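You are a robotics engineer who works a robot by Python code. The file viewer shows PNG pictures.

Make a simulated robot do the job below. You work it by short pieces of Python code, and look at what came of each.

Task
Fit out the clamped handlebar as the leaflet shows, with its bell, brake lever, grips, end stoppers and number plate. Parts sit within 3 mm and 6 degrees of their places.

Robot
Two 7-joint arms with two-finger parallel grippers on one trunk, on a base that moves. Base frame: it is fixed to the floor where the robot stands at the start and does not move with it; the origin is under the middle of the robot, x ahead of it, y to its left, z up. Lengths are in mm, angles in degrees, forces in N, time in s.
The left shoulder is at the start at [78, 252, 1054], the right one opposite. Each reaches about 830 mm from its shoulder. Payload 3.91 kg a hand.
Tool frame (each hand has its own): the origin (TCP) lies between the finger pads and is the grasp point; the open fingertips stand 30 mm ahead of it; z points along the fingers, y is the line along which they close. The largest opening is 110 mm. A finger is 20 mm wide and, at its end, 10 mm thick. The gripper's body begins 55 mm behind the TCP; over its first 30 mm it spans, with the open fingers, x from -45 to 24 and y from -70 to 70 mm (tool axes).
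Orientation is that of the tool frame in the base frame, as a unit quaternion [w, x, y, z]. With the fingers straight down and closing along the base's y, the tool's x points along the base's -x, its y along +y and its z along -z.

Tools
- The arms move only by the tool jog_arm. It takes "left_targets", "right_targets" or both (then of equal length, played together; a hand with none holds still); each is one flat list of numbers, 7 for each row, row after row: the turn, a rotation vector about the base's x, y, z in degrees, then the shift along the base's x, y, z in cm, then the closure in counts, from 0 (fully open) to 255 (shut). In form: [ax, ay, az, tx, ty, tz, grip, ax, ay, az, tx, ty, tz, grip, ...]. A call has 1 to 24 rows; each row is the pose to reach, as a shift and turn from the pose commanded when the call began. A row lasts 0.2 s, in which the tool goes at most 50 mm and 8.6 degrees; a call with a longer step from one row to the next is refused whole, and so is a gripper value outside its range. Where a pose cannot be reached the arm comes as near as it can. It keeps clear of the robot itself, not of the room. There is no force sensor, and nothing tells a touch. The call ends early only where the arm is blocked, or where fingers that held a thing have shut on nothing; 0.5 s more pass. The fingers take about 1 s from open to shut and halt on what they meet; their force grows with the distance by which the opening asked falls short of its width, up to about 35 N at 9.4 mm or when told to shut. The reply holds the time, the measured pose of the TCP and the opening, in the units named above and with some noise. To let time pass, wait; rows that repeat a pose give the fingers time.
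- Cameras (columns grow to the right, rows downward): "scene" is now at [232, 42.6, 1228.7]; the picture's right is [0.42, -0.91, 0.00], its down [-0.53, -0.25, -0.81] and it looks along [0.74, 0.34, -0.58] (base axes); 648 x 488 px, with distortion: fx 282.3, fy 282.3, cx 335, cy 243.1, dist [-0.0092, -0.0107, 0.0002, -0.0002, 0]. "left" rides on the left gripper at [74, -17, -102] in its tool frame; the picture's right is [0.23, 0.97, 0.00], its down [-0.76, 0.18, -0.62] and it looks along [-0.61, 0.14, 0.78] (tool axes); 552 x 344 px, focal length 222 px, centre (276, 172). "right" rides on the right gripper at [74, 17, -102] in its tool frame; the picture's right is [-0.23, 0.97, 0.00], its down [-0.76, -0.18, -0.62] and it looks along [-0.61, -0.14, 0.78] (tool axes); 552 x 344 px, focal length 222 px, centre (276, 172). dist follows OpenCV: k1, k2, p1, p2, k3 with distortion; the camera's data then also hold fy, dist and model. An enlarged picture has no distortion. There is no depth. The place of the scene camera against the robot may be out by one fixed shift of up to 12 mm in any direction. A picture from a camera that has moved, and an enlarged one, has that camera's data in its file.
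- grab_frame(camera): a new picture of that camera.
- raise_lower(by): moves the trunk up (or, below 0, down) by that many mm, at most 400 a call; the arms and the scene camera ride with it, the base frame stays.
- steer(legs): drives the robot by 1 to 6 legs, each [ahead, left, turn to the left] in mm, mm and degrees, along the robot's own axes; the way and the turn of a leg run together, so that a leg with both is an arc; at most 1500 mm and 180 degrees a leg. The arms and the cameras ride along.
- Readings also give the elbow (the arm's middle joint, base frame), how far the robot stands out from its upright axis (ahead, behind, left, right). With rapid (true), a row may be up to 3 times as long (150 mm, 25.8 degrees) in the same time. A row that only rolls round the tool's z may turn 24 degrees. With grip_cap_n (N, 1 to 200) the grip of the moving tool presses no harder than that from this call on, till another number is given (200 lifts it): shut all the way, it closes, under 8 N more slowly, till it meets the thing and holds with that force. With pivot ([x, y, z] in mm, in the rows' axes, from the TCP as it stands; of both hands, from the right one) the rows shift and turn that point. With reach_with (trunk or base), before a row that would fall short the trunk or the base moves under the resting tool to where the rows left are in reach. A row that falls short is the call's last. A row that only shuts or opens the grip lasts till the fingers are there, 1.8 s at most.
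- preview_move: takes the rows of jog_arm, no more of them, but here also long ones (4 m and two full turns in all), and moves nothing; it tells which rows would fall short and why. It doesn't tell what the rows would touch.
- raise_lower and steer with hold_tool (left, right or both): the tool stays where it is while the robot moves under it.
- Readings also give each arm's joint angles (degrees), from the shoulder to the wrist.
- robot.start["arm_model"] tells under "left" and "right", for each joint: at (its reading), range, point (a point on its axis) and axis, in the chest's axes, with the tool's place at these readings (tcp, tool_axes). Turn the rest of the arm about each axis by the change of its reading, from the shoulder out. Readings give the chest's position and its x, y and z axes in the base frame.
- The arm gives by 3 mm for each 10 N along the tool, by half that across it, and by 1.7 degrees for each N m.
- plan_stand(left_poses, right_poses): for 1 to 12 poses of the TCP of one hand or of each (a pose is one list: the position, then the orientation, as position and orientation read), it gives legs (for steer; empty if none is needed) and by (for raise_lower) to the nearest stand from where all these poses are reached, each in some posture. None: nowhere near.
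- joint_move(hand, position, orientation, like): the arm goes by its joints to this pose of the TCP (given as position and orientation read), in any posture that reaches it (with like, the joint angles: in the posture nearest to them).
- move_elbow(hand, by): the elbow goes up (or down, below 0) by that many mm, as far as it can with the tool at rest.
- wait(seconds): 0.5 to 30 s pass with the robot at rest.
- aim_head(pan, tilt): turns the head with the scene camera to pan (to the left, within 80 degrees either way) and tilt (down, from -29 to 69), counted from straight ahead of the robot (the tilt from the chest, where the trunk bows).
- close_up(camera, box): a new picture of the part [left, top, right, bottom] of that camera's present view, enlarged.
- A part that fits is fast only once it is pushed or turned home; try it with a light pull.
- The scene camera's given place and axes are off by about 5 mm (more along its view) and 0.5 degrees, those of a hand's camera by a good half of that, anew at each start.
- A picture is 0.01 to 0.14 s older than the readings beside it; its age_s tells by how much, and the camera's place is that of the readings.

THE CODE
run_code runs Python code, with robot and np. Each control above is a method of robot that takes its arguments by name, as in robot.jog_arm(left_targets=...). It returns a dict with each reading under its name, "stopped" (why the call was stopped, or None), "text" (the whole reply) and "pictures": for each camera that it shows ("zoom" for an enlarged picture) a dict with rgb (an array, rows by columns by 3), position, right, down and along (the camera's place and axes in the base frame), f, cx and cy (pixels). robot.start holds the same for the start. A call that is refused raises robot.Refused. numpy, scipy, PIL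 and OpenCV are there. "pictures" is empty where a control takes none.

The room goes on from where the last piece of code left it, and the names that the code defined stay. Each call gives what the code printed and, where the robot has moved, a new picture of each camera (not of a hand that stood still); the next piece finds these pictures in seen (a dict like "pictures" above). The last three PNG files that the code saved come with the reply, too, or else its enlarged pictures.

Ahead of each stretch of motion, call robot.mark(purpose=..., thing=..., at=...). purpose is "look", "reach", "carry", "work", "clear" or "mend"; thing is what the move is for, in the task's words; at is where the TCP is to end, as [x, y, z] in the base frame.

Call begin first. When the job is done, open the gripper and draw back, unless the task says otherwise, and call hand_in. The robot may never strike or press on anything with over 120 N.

Request:
begin()

```text
The code runs in /workdir/runs/start0.
t: 0.0
left_position: [324.4, 387.5, 1159.4]
left_orientation: [0.0, 0.0, 1.0, 0.0]
left_opening: 109.9
left_joint angles: [44.7, 124.1, 21.9, 112.0, 135.8, -104.7, 31.4]
left_elbow: [67.5, 520.0, 1248.7]
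right_position: [476.8, -25.2, 1108.3]
right_orientation: [0.0, 0.0, 1.0, 0.0]
right_opening: 109.8
right_joint angles: [139.7, 11.1, -69.1, 83.0, -74.9, 115.2, -101.6]
right_elbow: [393.3, -288.3, 1159.0]
trunk travel left (down, up): [-316.0, 198.0]
robot x, y, heading: [-3.2, -3.7, 0.3]
stands out: [521.0, 313.0, 602.0, 362.0]
chest position: [61.1, 0.8, 1064.7]
chest axes: [[0.841, 0.0, -0.5411], [0.0, 1.0, 0.0], [0.5411, 0.0, 0.841]]
head pan, tilt: [25.1, 35.6]
at 0 s; pictures: scene, right, left
```

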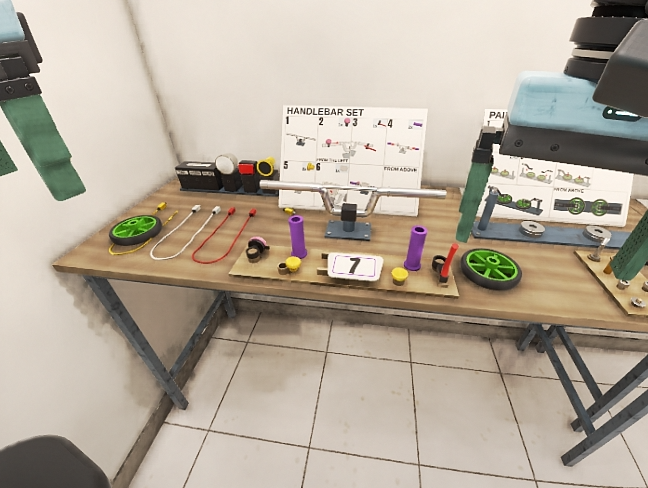

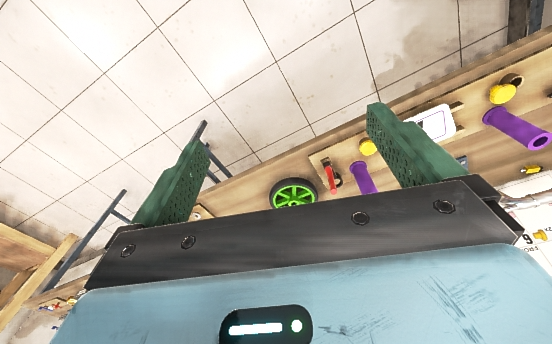

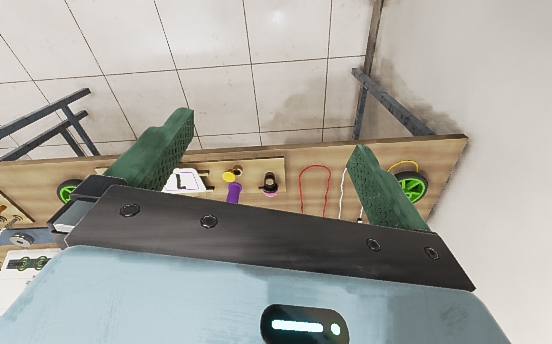

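```python
print(robot.start.keys())
print(robot.start['arm_model'])
r=robot.close_up(camera='scene',box=[270,95,440,225])
print(r['text'])
z=r['pictures']['zoom']; print(z['rgb'].shape, {k:v for k,v in z.items() if k!='rgb'})
r=robot.close_up(camera='scene',box=[220,170,480,310])
```

```text
dict_keys(['stopped', 'text', 't', 'left_position', 'left_orientation', 'left_opening', 'left_joint angles', 'left_elbow', 'right_position', 'right_orientation', 'right_opening', 'right_joint angles', 'right_elbow', 'trunk travel left (down, up)', 'robot x, y, heading', 'stands out', 'chest position', 'chest axes', 'head pan, tilt', 'pictures', 'arm_model'])
{'left': {'at': [44.73, 124.08, 21.91, 112.0, 135.81, -104.68, 31.41], 'range': [[-66.0, 170.0], [-23.0, 147.0], [-147.0, 147.0], [2.0, 144.0], [-164.0, 164.0], [-115.0, 115.0], [-172.0, 172.0]], 'point': [[20.0, 182.0, 0.0], [20.0, 252.0, 0.0], [-19.4, 334.7, 39.7], [-98.0, 521.4, 158.7], [-49.2, 492.5, 244.4], [67.1, 387.2, 382.2], [96.9, 387.2, 336.0]], 'axis': [[0.0, -1.0, 0.0], [0.7104, 0.0, 0.7038], [0.3944, -0.8283, -0.3981], [0.8059, 0.5199, -0.2832], [-0.5571, 0.5042, -0.6599], [-0.4383, -0.8534, -0.282], [-0.5411, 0.0, 0.841]], 'slides': [False, False, False, False, False, False, False], 'tcp': [170.0, 387.2, 222.5], 'tool_axes': [[-0.841, 0.0, -0.5411], [0.0, 1.0, 0.0], [0.5411, 0.0, -0.841]]}, 'right': {'at': [139.74, 11.14, -69.13, 83.02, -74.89, 115.16, -101.63], 'range': [[-66.0, 170.0], [-23.0, 147.0], [-147.0, 147.0], [2.0, 144.0], [-164.0, 164.0], [-115.0, 115.0], [-172.0, 172.0]], 'point': [[20.0, -182.0, 0.0], [20.0, -252.0, 0.0], [83.3, -271.3, 74.8], [226.4, -288.8, 260.2], [238.2, -210.7, 326.0], [222.1, -25.5, 421.3], [251.9, -25.5, 375.1]], 'axis': [[0.0, -1.0, 0.0], [0.7631, 0.0, -0.6463], [0.6341, -0.1932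, 0.7487], [-0.7575, -0.3496, 0.5513], [-0.0771, 0.8865, 0.4562], [-0.8233, 0.2015, -0.5306], [0.5417, 0.0, -0.8406]], 'slides': [False, False, False, False, False, False, False], 'tcp': [325.1, -25.5, 261.6], 'tool_axes': [[-0.8406, -0.0002, -0.5417], [-0.0002, 1.0, 0.0], [0.5417, 0.0, -0.8406]]}}
3.72 times; it has an f, cx and cy of its own
(488, 648, 3) {'position': array([ 232. ,   42.6, 1228.7]), 'right': array([ 0.4238, -0.9058,  0.    ]), 'down': array([-0.5267, -0.2464, -0.8136]), 'along': array([ 0.7369,  0.3448, -0.5815]), 'f': 1051.3, 'cx': 248.7, 'cy': 554.9, 'age_s': 0.027}
at 0 s; pictures: 002_zoom.png, 003_zoom.png
```

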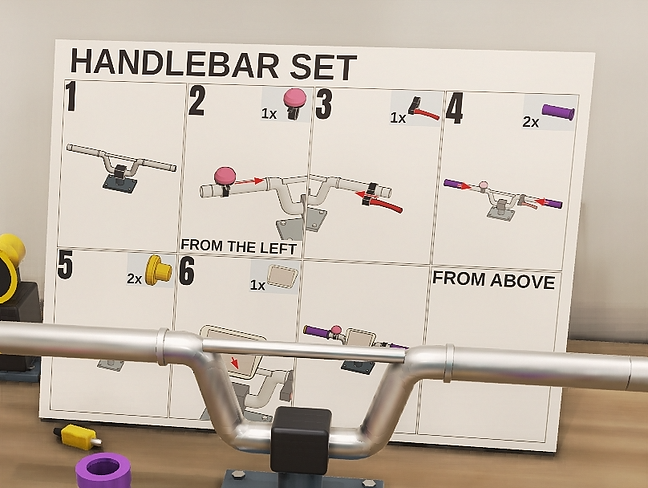

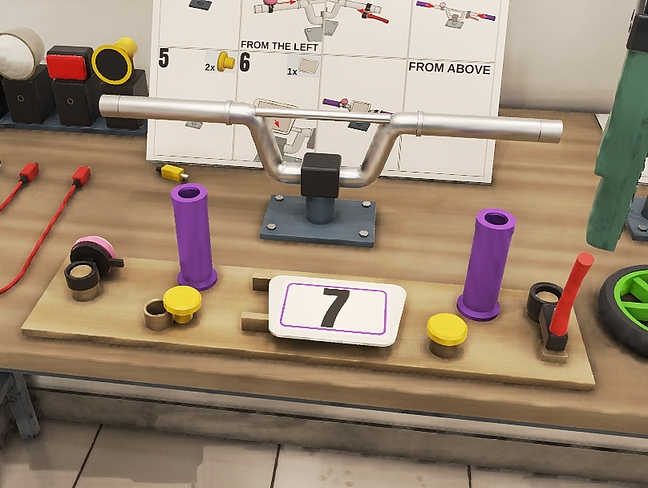

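```python
from PIL import Image
import cv2
def zoom(cam,box,name=None,scale=1):
    r=robot.close_up(camera=cam,box=list(box))
    z=r['pictures']['zoom']
    if name:
        im=Image.fromarray(z['rgb'])
        if scale!=1: im=im.resize((int(im.width*scale),int(im.height*scale)),Image.LANCZOS)
        im.save(name)
    return z
z=zoom('scene',[312,112,392,172],'a.png',2)
z=zoom('scene',[350,115,430,175],'b.png',2)
z=zoom('scene',[310,158,390,218],'c.png',2)
```

```text
at 0 s; pictures: a.png, b.png, c.png
```

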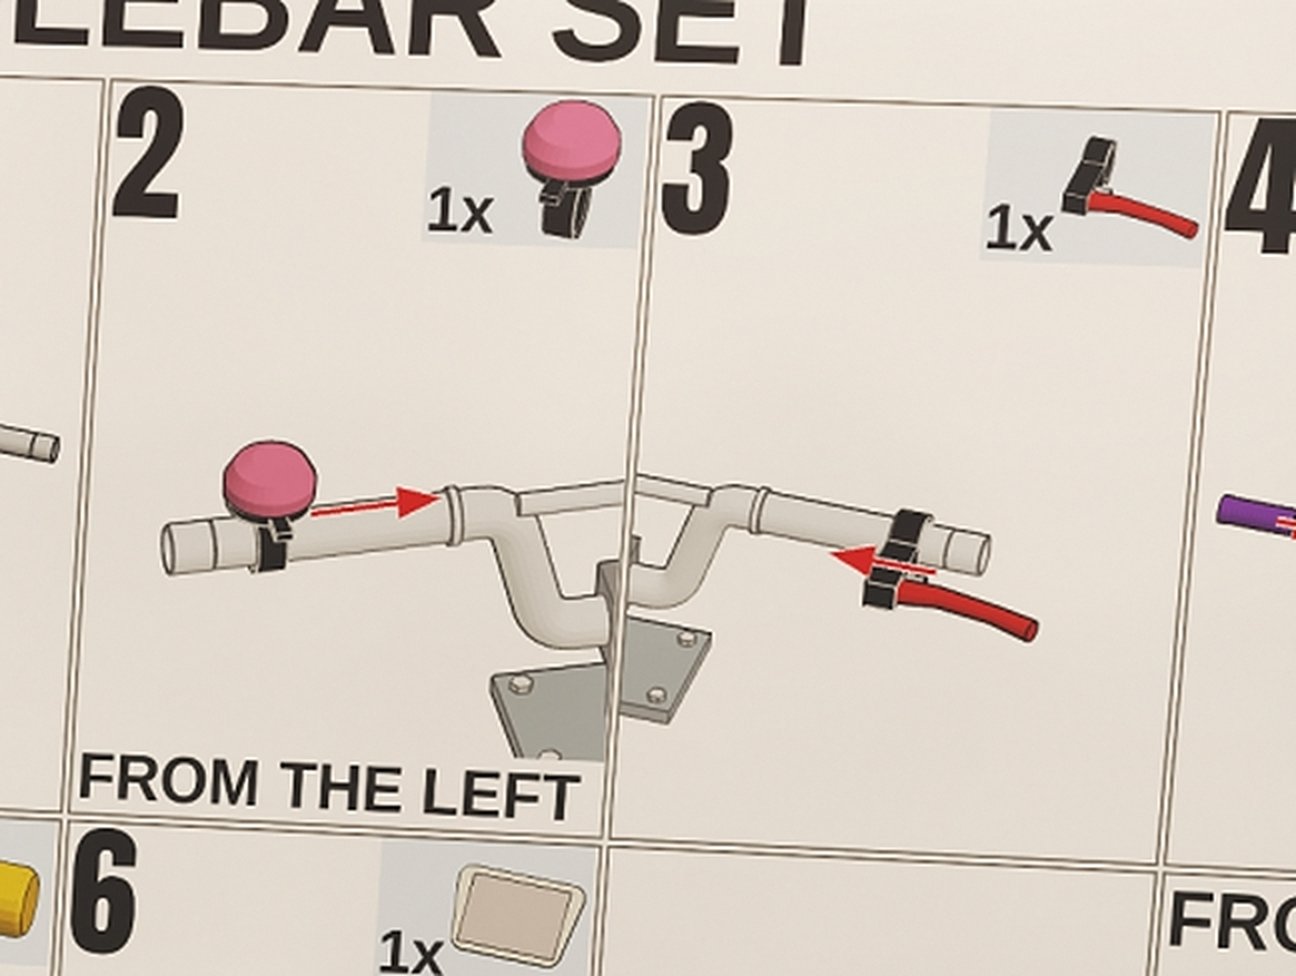

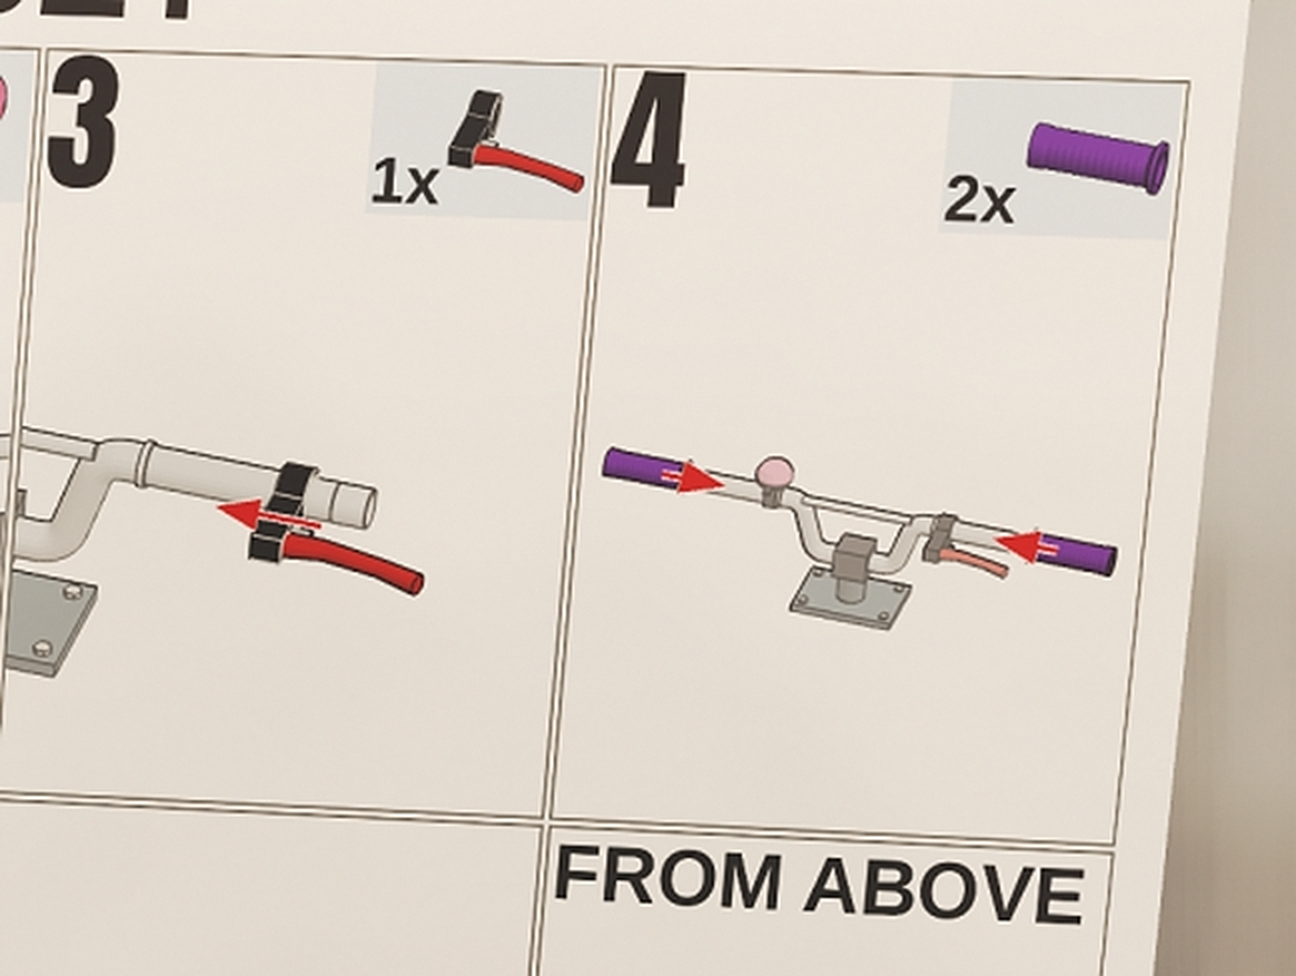

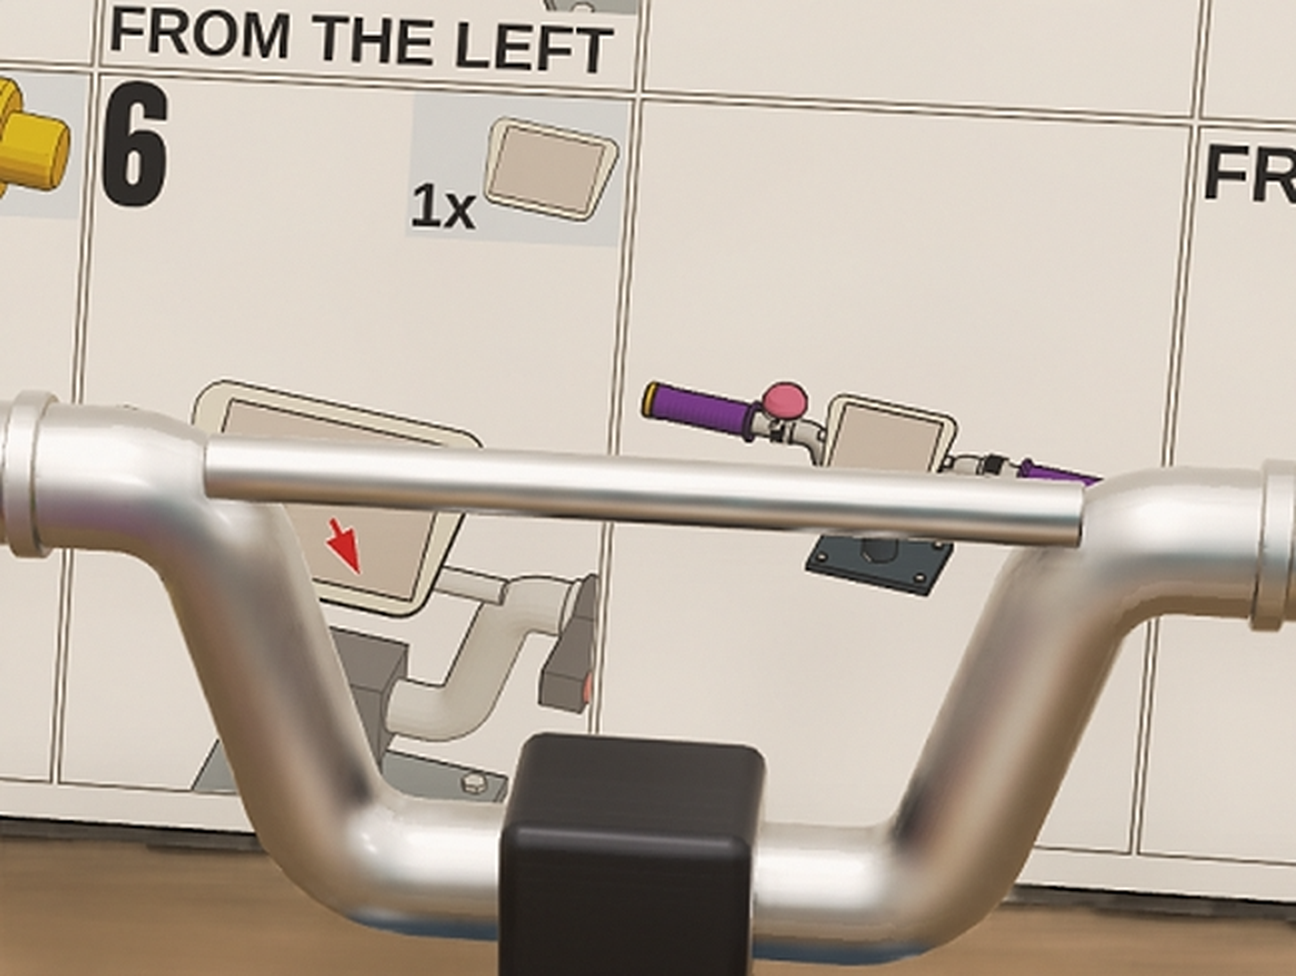

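```python
z=zoom('scene',[360,165,432,219],'a.png',2)
z=zoom('scene',[270,155,342,209],'b.png',2)
z=zoom('scene',[345,168,389,201],'c.png',2)
```

```text
at 0 s; pictures: a.png, b.png, c.png
```

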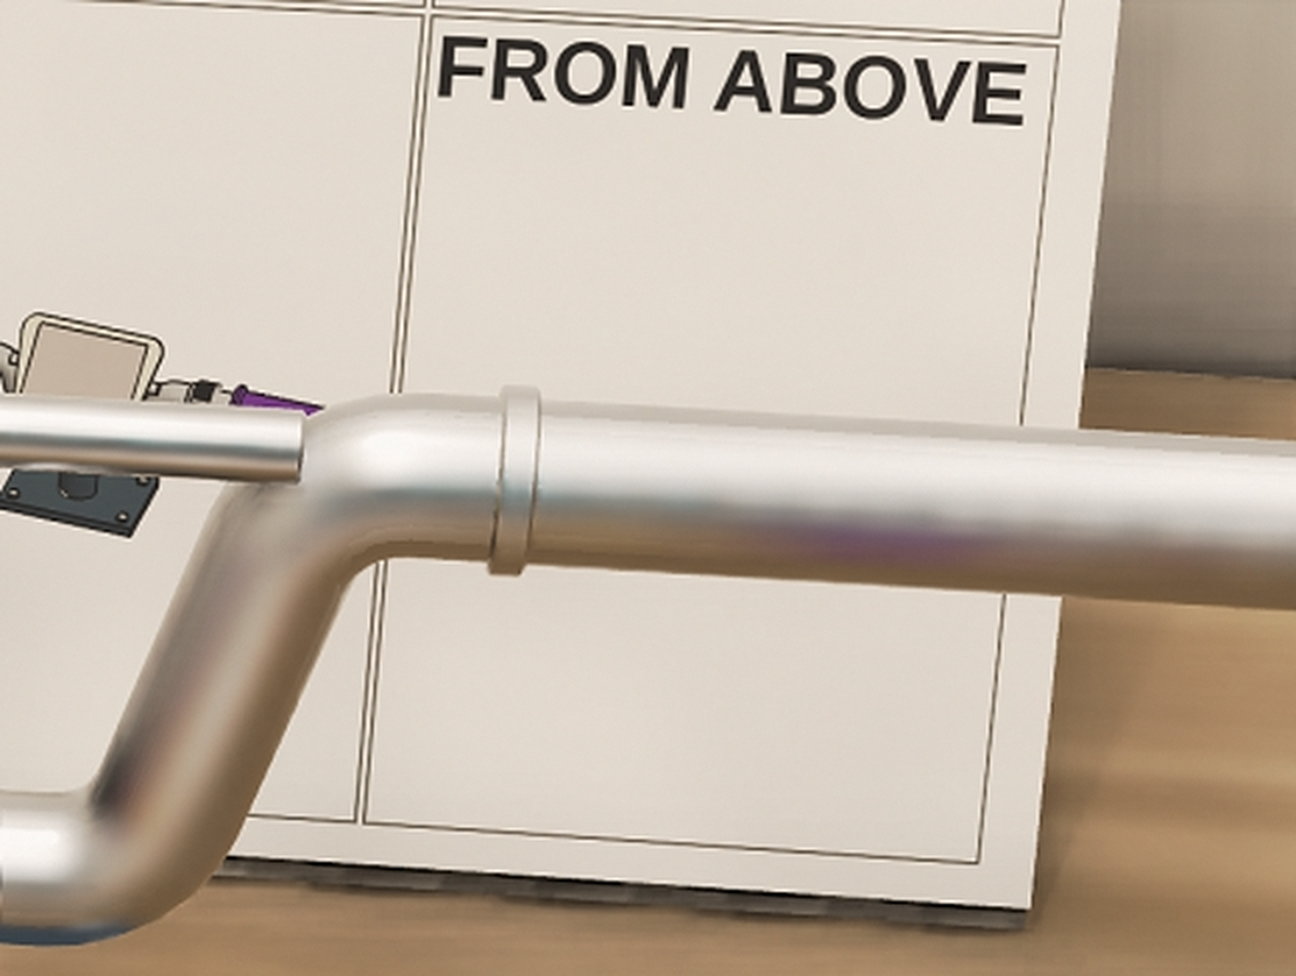

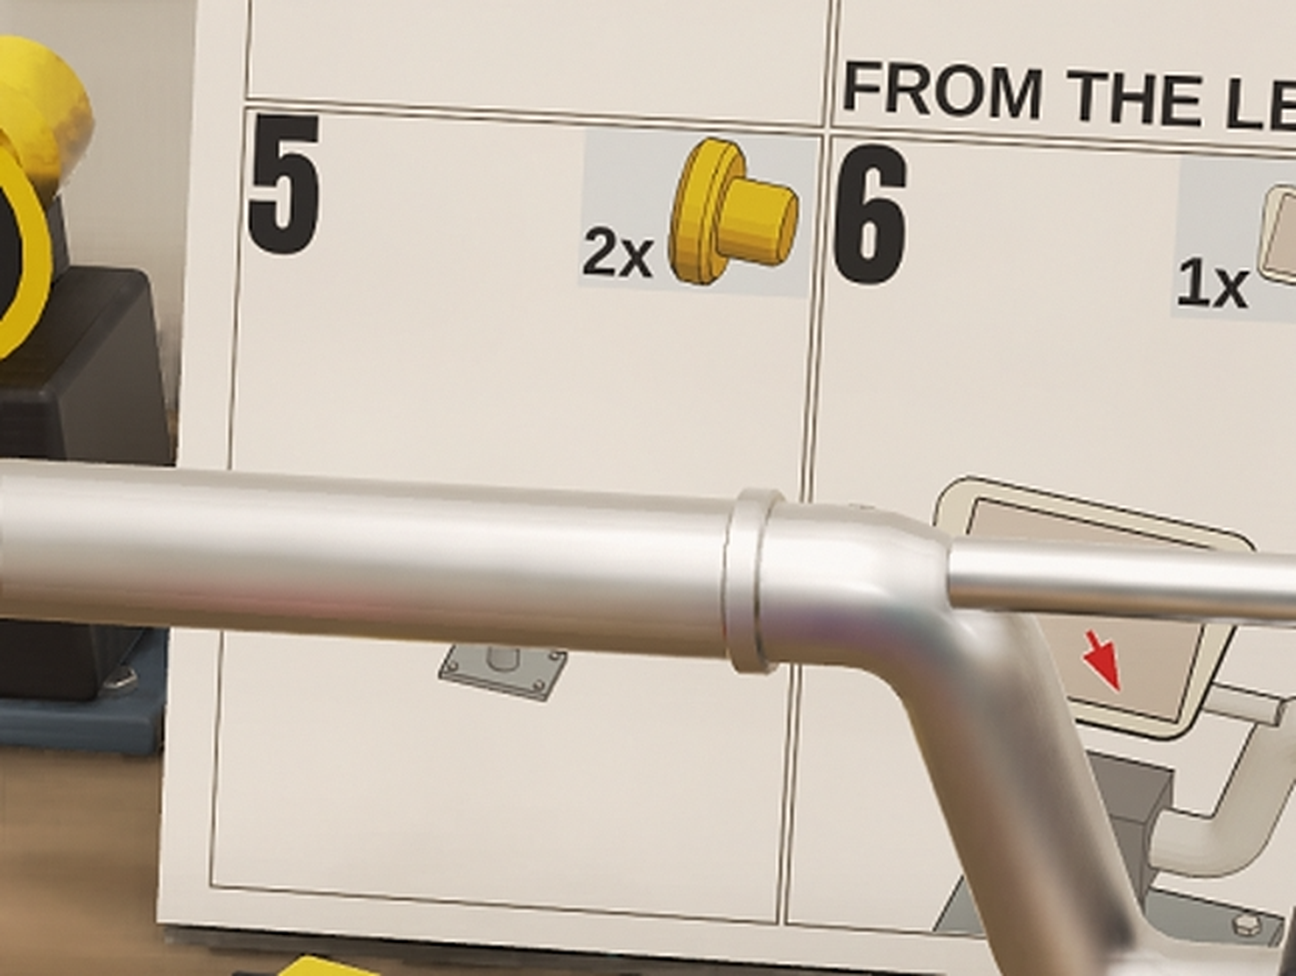

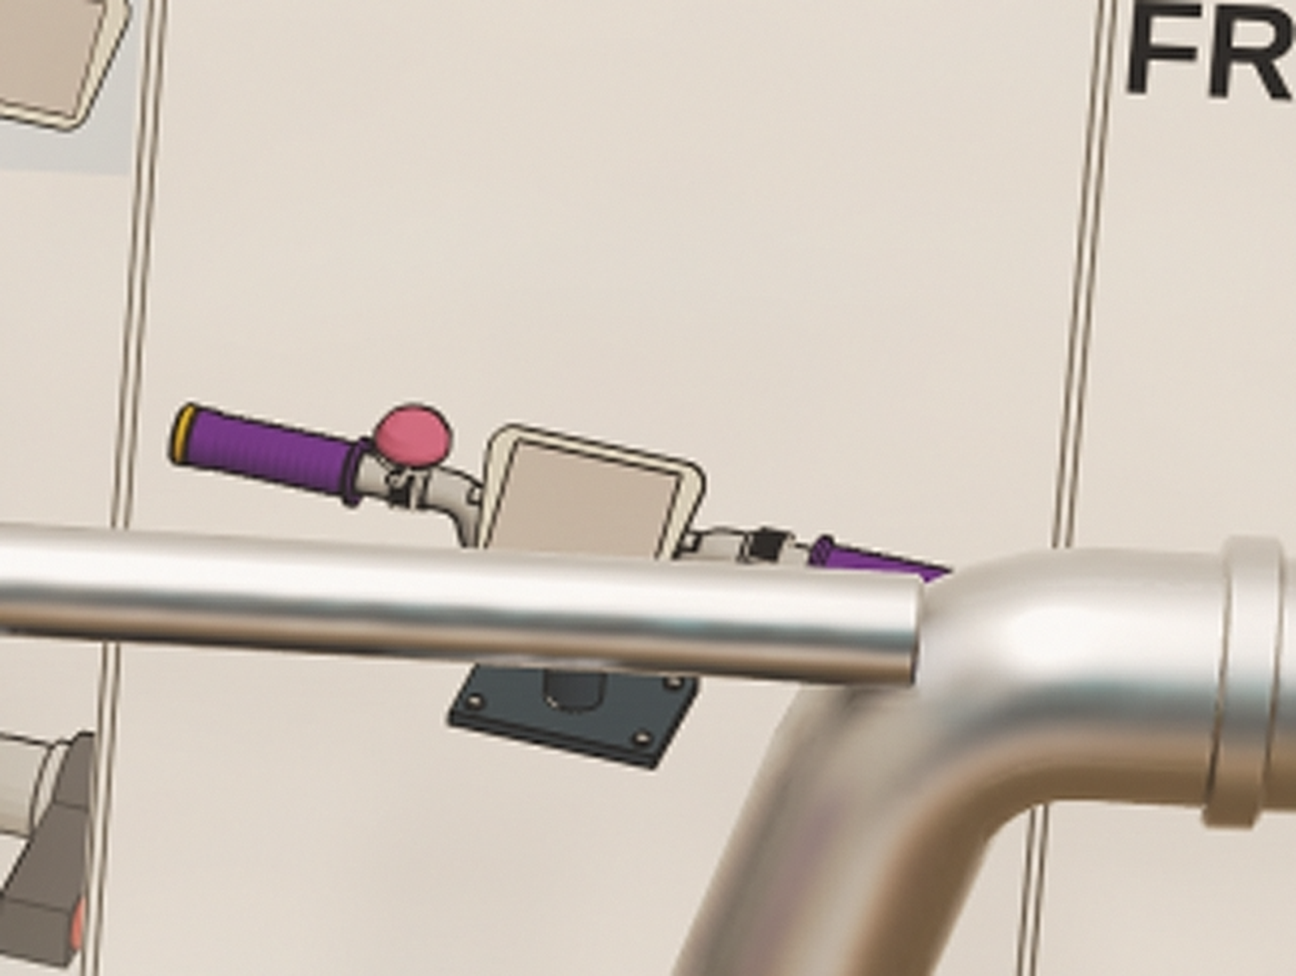

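```python
z=zoom('scene',[230,212,318,278],'a.png',2)
z=zoom('scene',[305,230,393,296],'b.png',2)
z=zoom('scene',[380,222,476,294],'c.png',2)
```

```text
at 0 s; pictures: a.png, b.png, c.png
```

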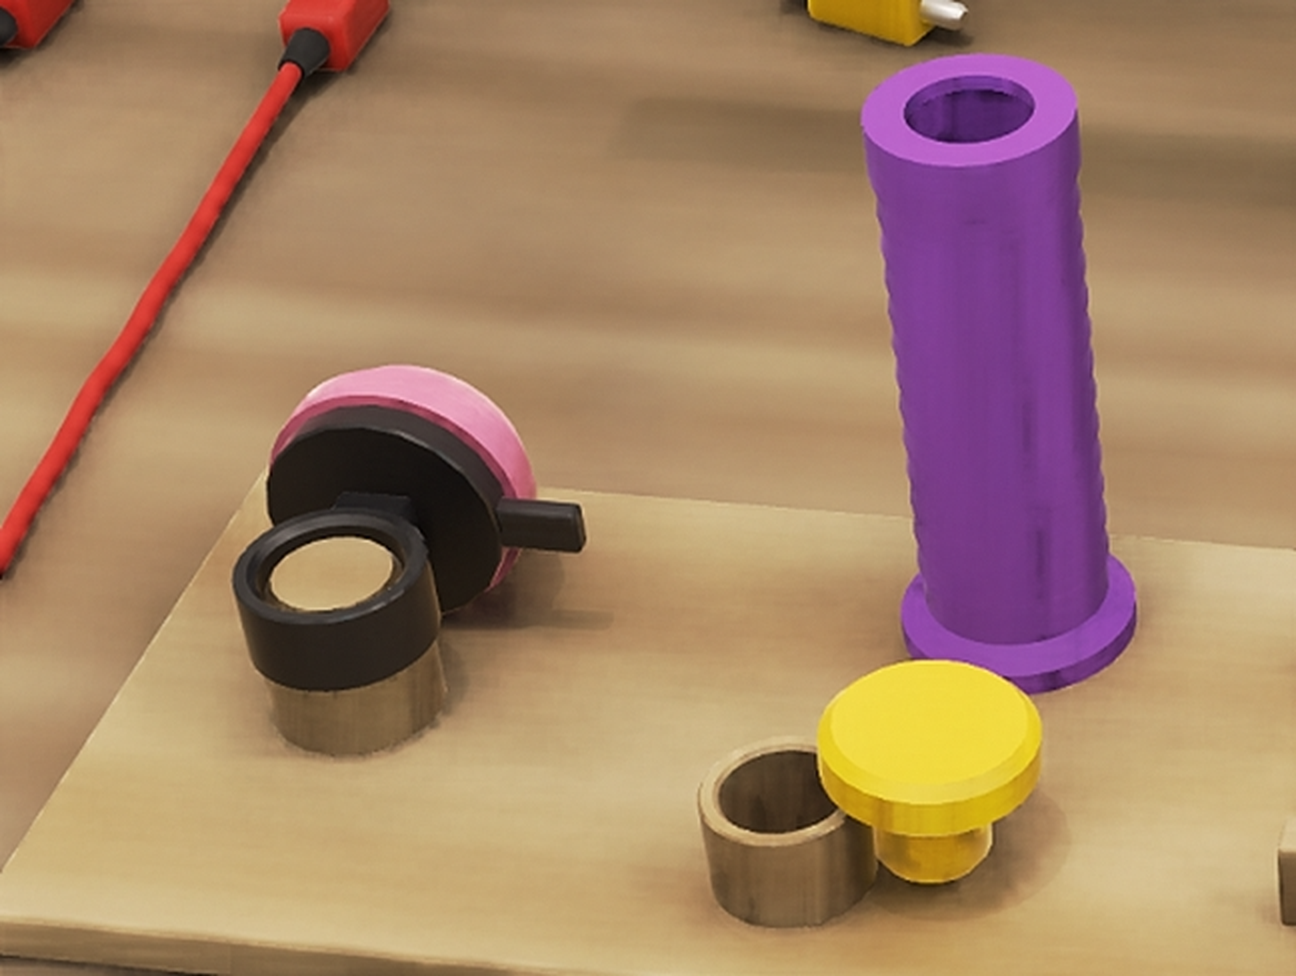

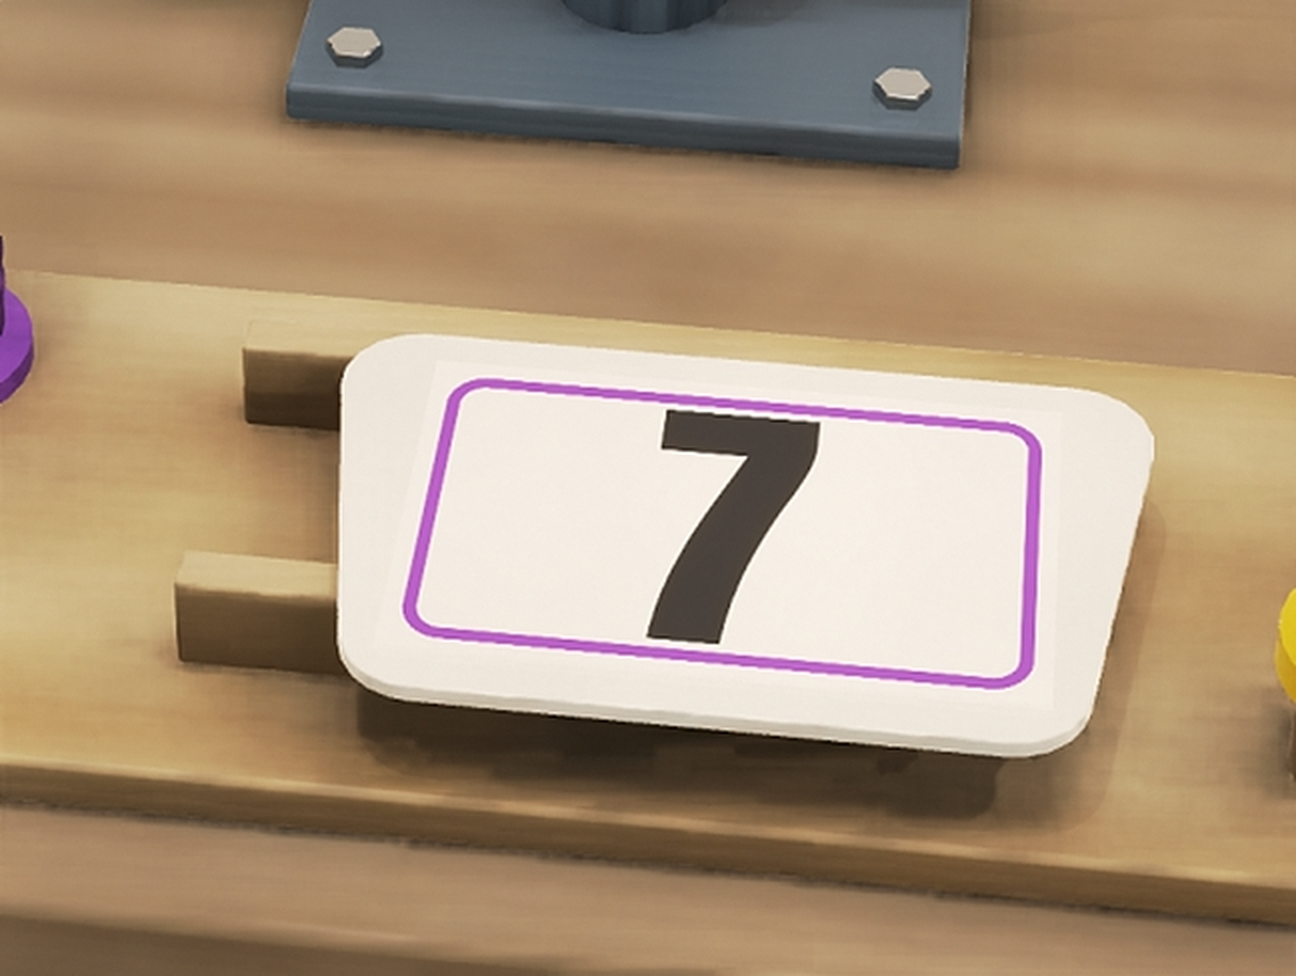

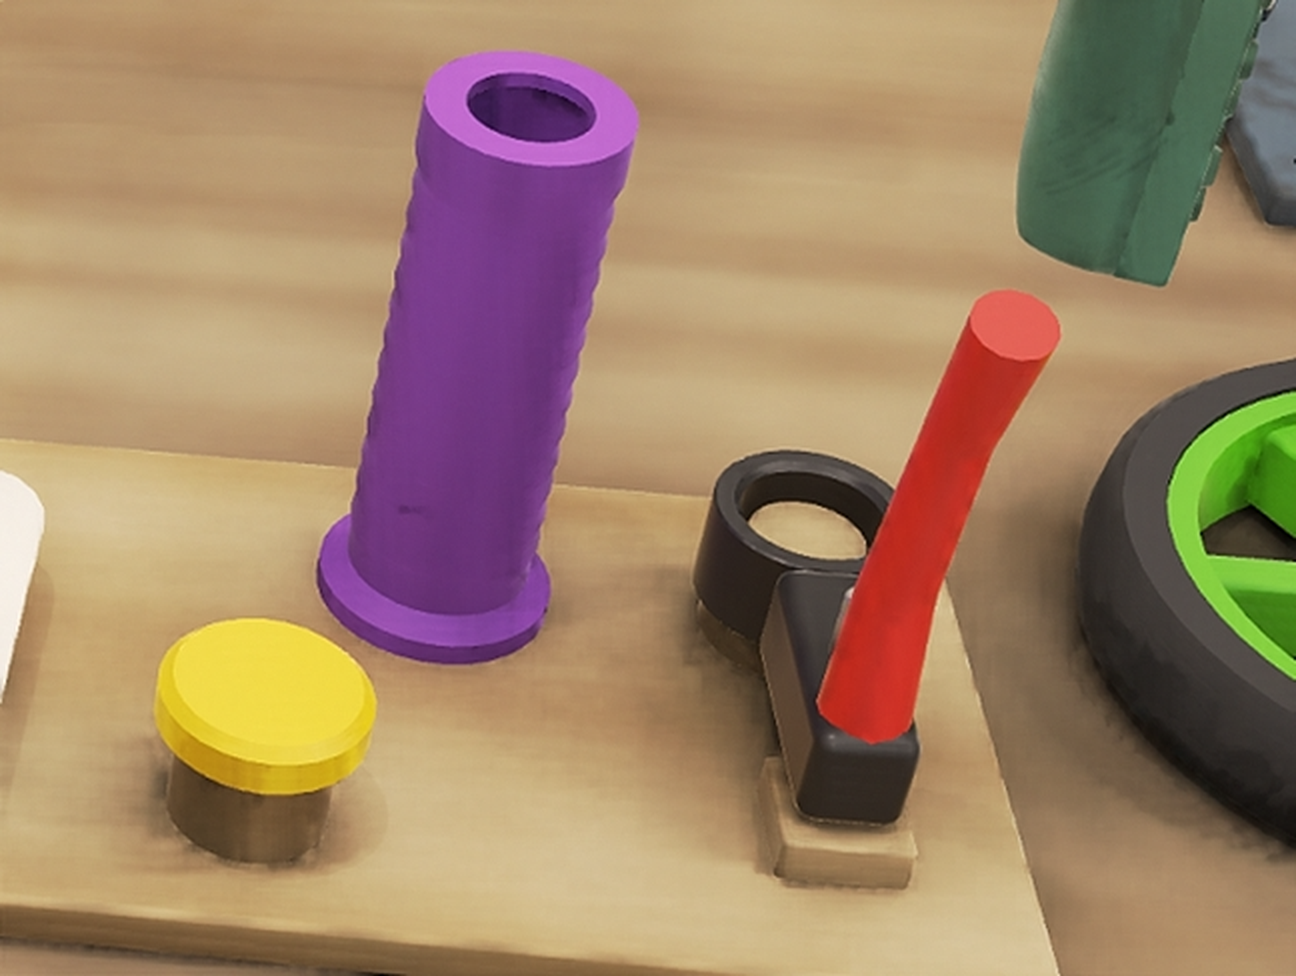

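```python
S0=zoom('scene',[220,170,480,310])
L0=zoom('left',[160,140,300,227],'a.png',2)
R0=zoom('right',[300,60,552,217],'b.png',2)
S0=zoom('scene',[220,150,480,346],'c.png',2)
for z in (L0,R0,S0): print(z['rgb'].shape,{k:v for k,v in z.items() if k!='rgb'})
```

```text
(344, 552, 3) {'position': array([ 252.1,  371.9, 1261.5]), 'right': array([-0.2277,  0.9737,  0.0013]), 'down': array([0.7619, 0.1773, 0.623 ]), 'along': array([ 0.6064,  0.1429, -0.7822]), 'f': 873.5, 'cx': 457.4, 'cy': 126.7, 'age_s': 0.03}
(344, 552, 3) {'position': array([ 402.4,   -7.9, 1212.2]), 'right': array([ 2.267e-01,  9.740e-01, -7.000e-04]), 'down': array([ 0.7616, -0.1768,  0.6235]), 'along': array([ 0.6072, -0.1418, -0.7818]), 'f': 485.3, 'cx': -52.6, 'cy': 245.4, 'age_s': 0.019}
(488, 648, 3) {'position': array([ 232. ,   42.6, 1228.7]), 'right': array([ 0.4238, -0.9058,  0.    ]), 'down': array([-0.5267, -0.2464, -0.8136]), 'along': array([ 0.7369,  0.3448, -0.5815]), 'f': 698.5, 'cx': 286.2, 'cy': 231.6, 'age_s': 0.027}
at 0 s; pictures: a.png, b.png, c.png
```

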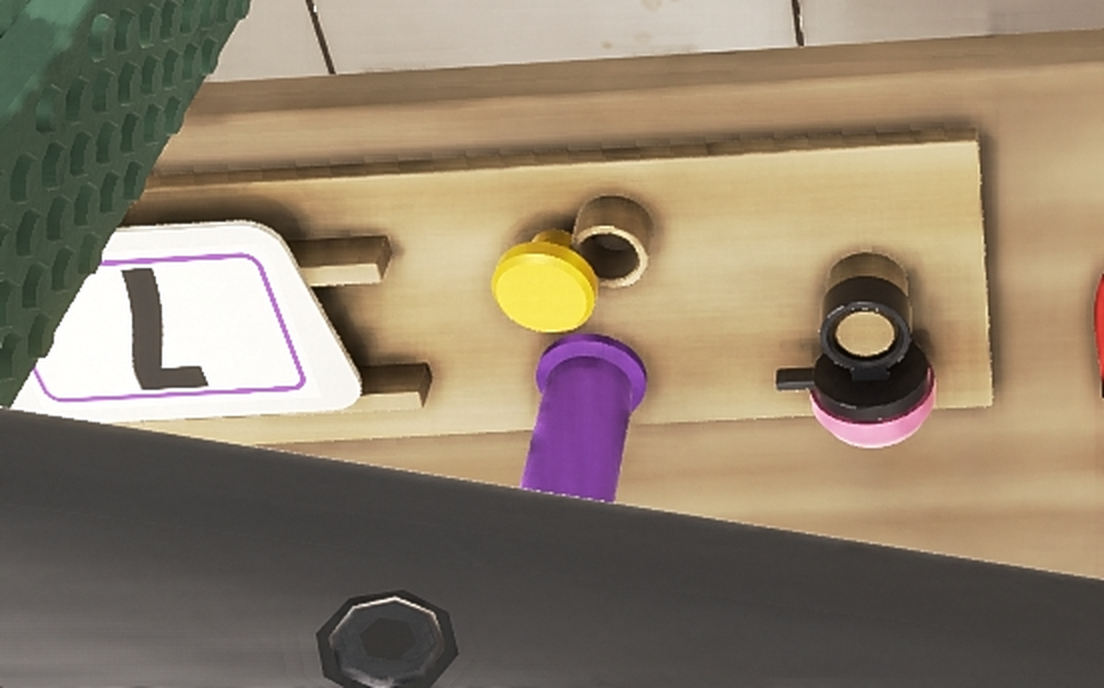

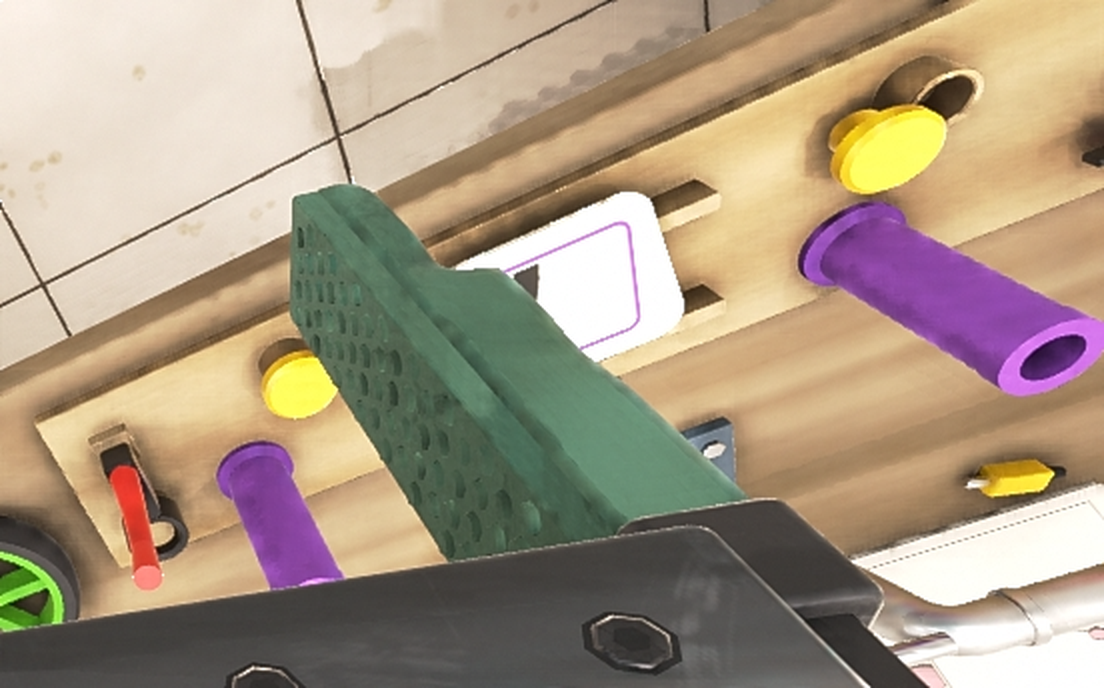

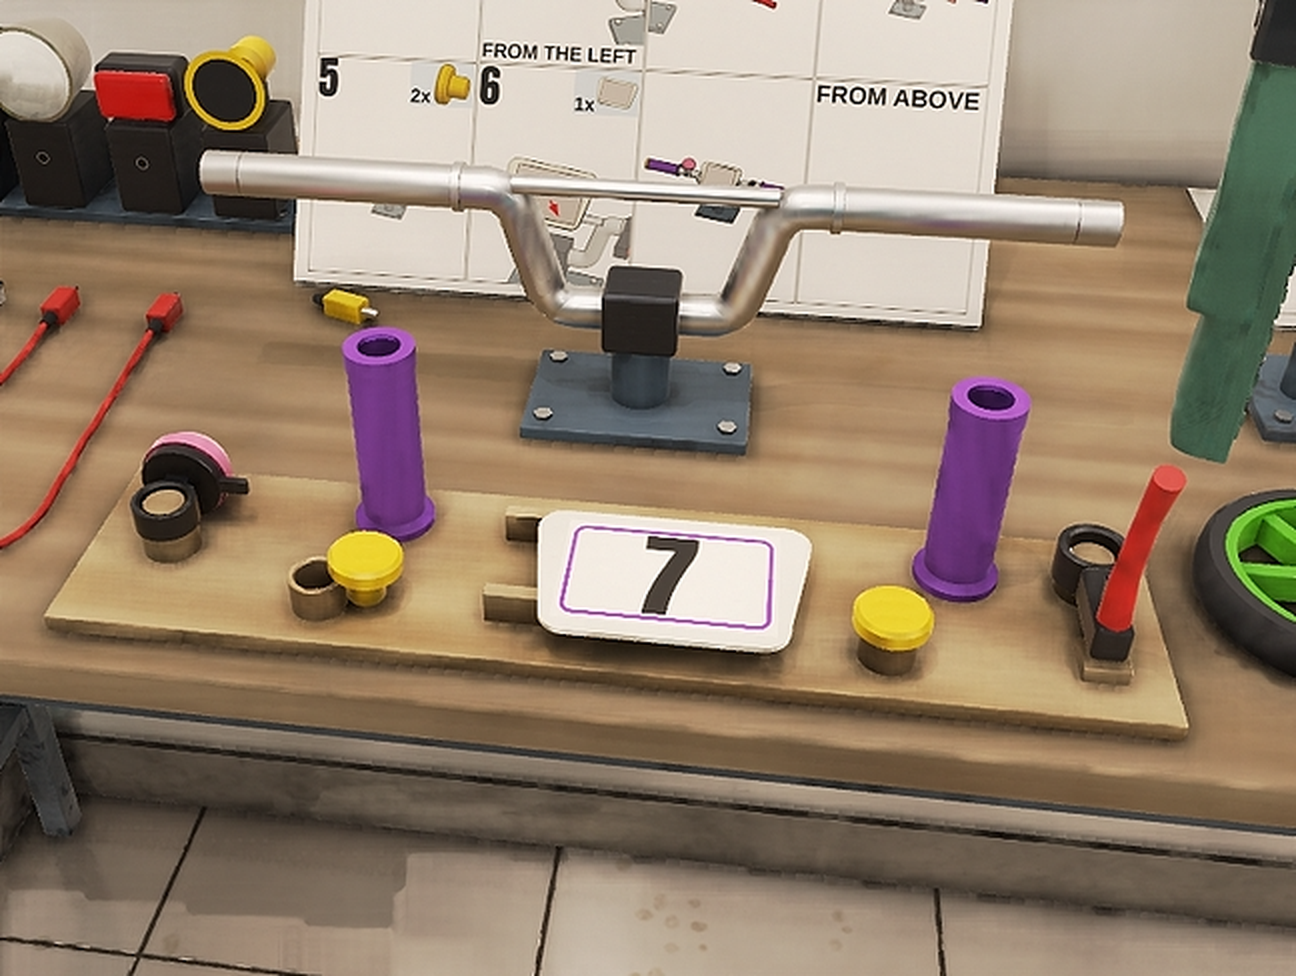

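```python
from scipy.spatial.transform import Rotation as Rot
np.set_printoptions(precision=2,suppress=True,linewidth=150)
def ray(z,u,v,s=1):
    # (u,v) in picture scaled by s
    u=(u+0.5)/s-0.5; v=(v+0.5)/s-0.5
    d=np.array(z['along'])+np.array(z['right'])*(u-z['cx'])/z['f']+np.array(z['down'])*(v-z['cy'])/z['f']
    return np.array(z['position'],float), d/np.linalg.norm(d)
def tri(*rays):
    A=np.zeros((3,3));b=np.zeros(3)
    for o,d in rays:
        M=np.eye(3)-np.outer(d,d);A+=M;b+=M@o
    p=np.linalg.solve(A,b)
    return p,np.array([np.linalg.norm(np.cross(p-o,d)) for o,d in rays])
def onz(r,zz):
    o,d=r; return o+d*(zz-o[2])/d[2]
def proj(z,P,s=1):
    P=np.atleast_2d(P)-np.array(z['position'])
    w=P@np.array(z['along'])
    u=z['cx']+z['f']*(P@np.array(z['right']))/w; v=z['cy']+z['f']*(P@np.array(z['down']))/w
    return (np.stack([u,v],1)+0.5)*s-0.5
print('Lstop',tri(ray(S0,365,553,2),ray(L0,544,293,2),ray(R0,892,152,2)))
print('Lstop LR',tri(ray(L0,544,293,2),ray(R0,892,152,2)))
print('bell pin',tri(ray(S0,165,500,2),ray(L0,865,333,2)))
print('tray FL',tri(ray(S0,46,617,2),ray(L0,978,141,2)))
print('tray FR',tri(ray(S0,1188,727,2),ray(R0,35,424,2)))
print('Lgrip top',tri(ray(S0,379,345,2),ray(R0,1053,357,2)))
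print('lever tip',tri(ray(S0,1169,478,2),ray(R0,148,577,2)))
print('Rstop',tri(ray(S0,893,611,2),ray(R0,300,389,2)))
print('collarL',tri(ray(S0,459,185,2),ray(R0,1025,618,2)))
print('bolt',tri(ray(S0,543,412,2),ray(R0,713,450,2)))
```

```text
Lstop (array([623.18, 335.4 , 836.53]), array([7.59, 3.31, 5.75]))
Lstop LR (array([619.67, 338.38, 837.69]), array([2.26, 2.26]))
bell pin (array([627.63, 442.55, 827.71]), array([2.33, 2.33]))
tray FL (array([563.72, 465.75, 797.57]), array([1.62, 1.62]))
tray FR (array([657.85,  -6.21, 850.8 ]), array([3.26, 3.26]))
Lgrip top (array([650.17, 327.11, 932.82]), array([0.54, 0.54]))
lever tip (array([662.97,  24.07, 951.87]), array([2.76, 2.76]))
Rstop (array([651.23, 104.06, 870.88]), array([2.01, 2.01]))
collarL (array([758.39, 347.52, 955.2 ]), array([0.22, 0.22]))
bolt (array([744.56, 298.7 , 850.64]), array([0.12, 0.12]))
at 0 s; pictures: none, as the robot has not moved
```

```python
for zz in (790,800,810):
    a=onz(ray(S0,46,617,2),zz); b=onz(ray(S0,1188,727,2),zz)
    print(zz,a,b,np.linalg.norm(a-b),np.degrees(np.arctan2(*(a-b)[[1,0]]))-90)
    print('  L',onz(ray(L0,978,141,2),zz),onz(ray(L0,993,404,2),zz),'R',onz(ray(R0,35,424,2),zz),onz(ray(R0,120,568,2),zz))
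z=zoom('scene',[430,0,648,290],'a.png',2)
z=zoom('scene',[0,0,200,220],'b.png',2)
Image.fromarray(robot.start['pictures']['scene']['rgb']).resize((1296,976),Image.LANCZOS).save('c.png')
```

```text
790 [571.6  473.86 790.  ] [724.06 -17.38 790.  ] 514.3476488250694 17.242355022896575
  L [566.84 467.29 790.  ] [680.32 502.26 790.  ] R [702.76  -2.45 790.  ] [817.21  32.27 790.  ]
800 [563.86 464.03 800.  ] [712.85 -16.01 800.  ] 502.6232893806868 17.242355022896575
  L [560.17 465.27 800.  ] [671.24 499.49 800.  ] R [695.65  -2.58 800.  ] [807.39  31.32 800.  ]
810 [556.12 454.19 810.  ] [701.63 -14.64 810.  ] 490.89892993630417 17.24235502289656
  L [553.49 463.25 810.  ] [662.16 496.73 810.  ] R [688.54  -2.71 810.  ] [797.56  30.37 810.  ]
at 0 s; pictures: a.png, b.png, c.png
```

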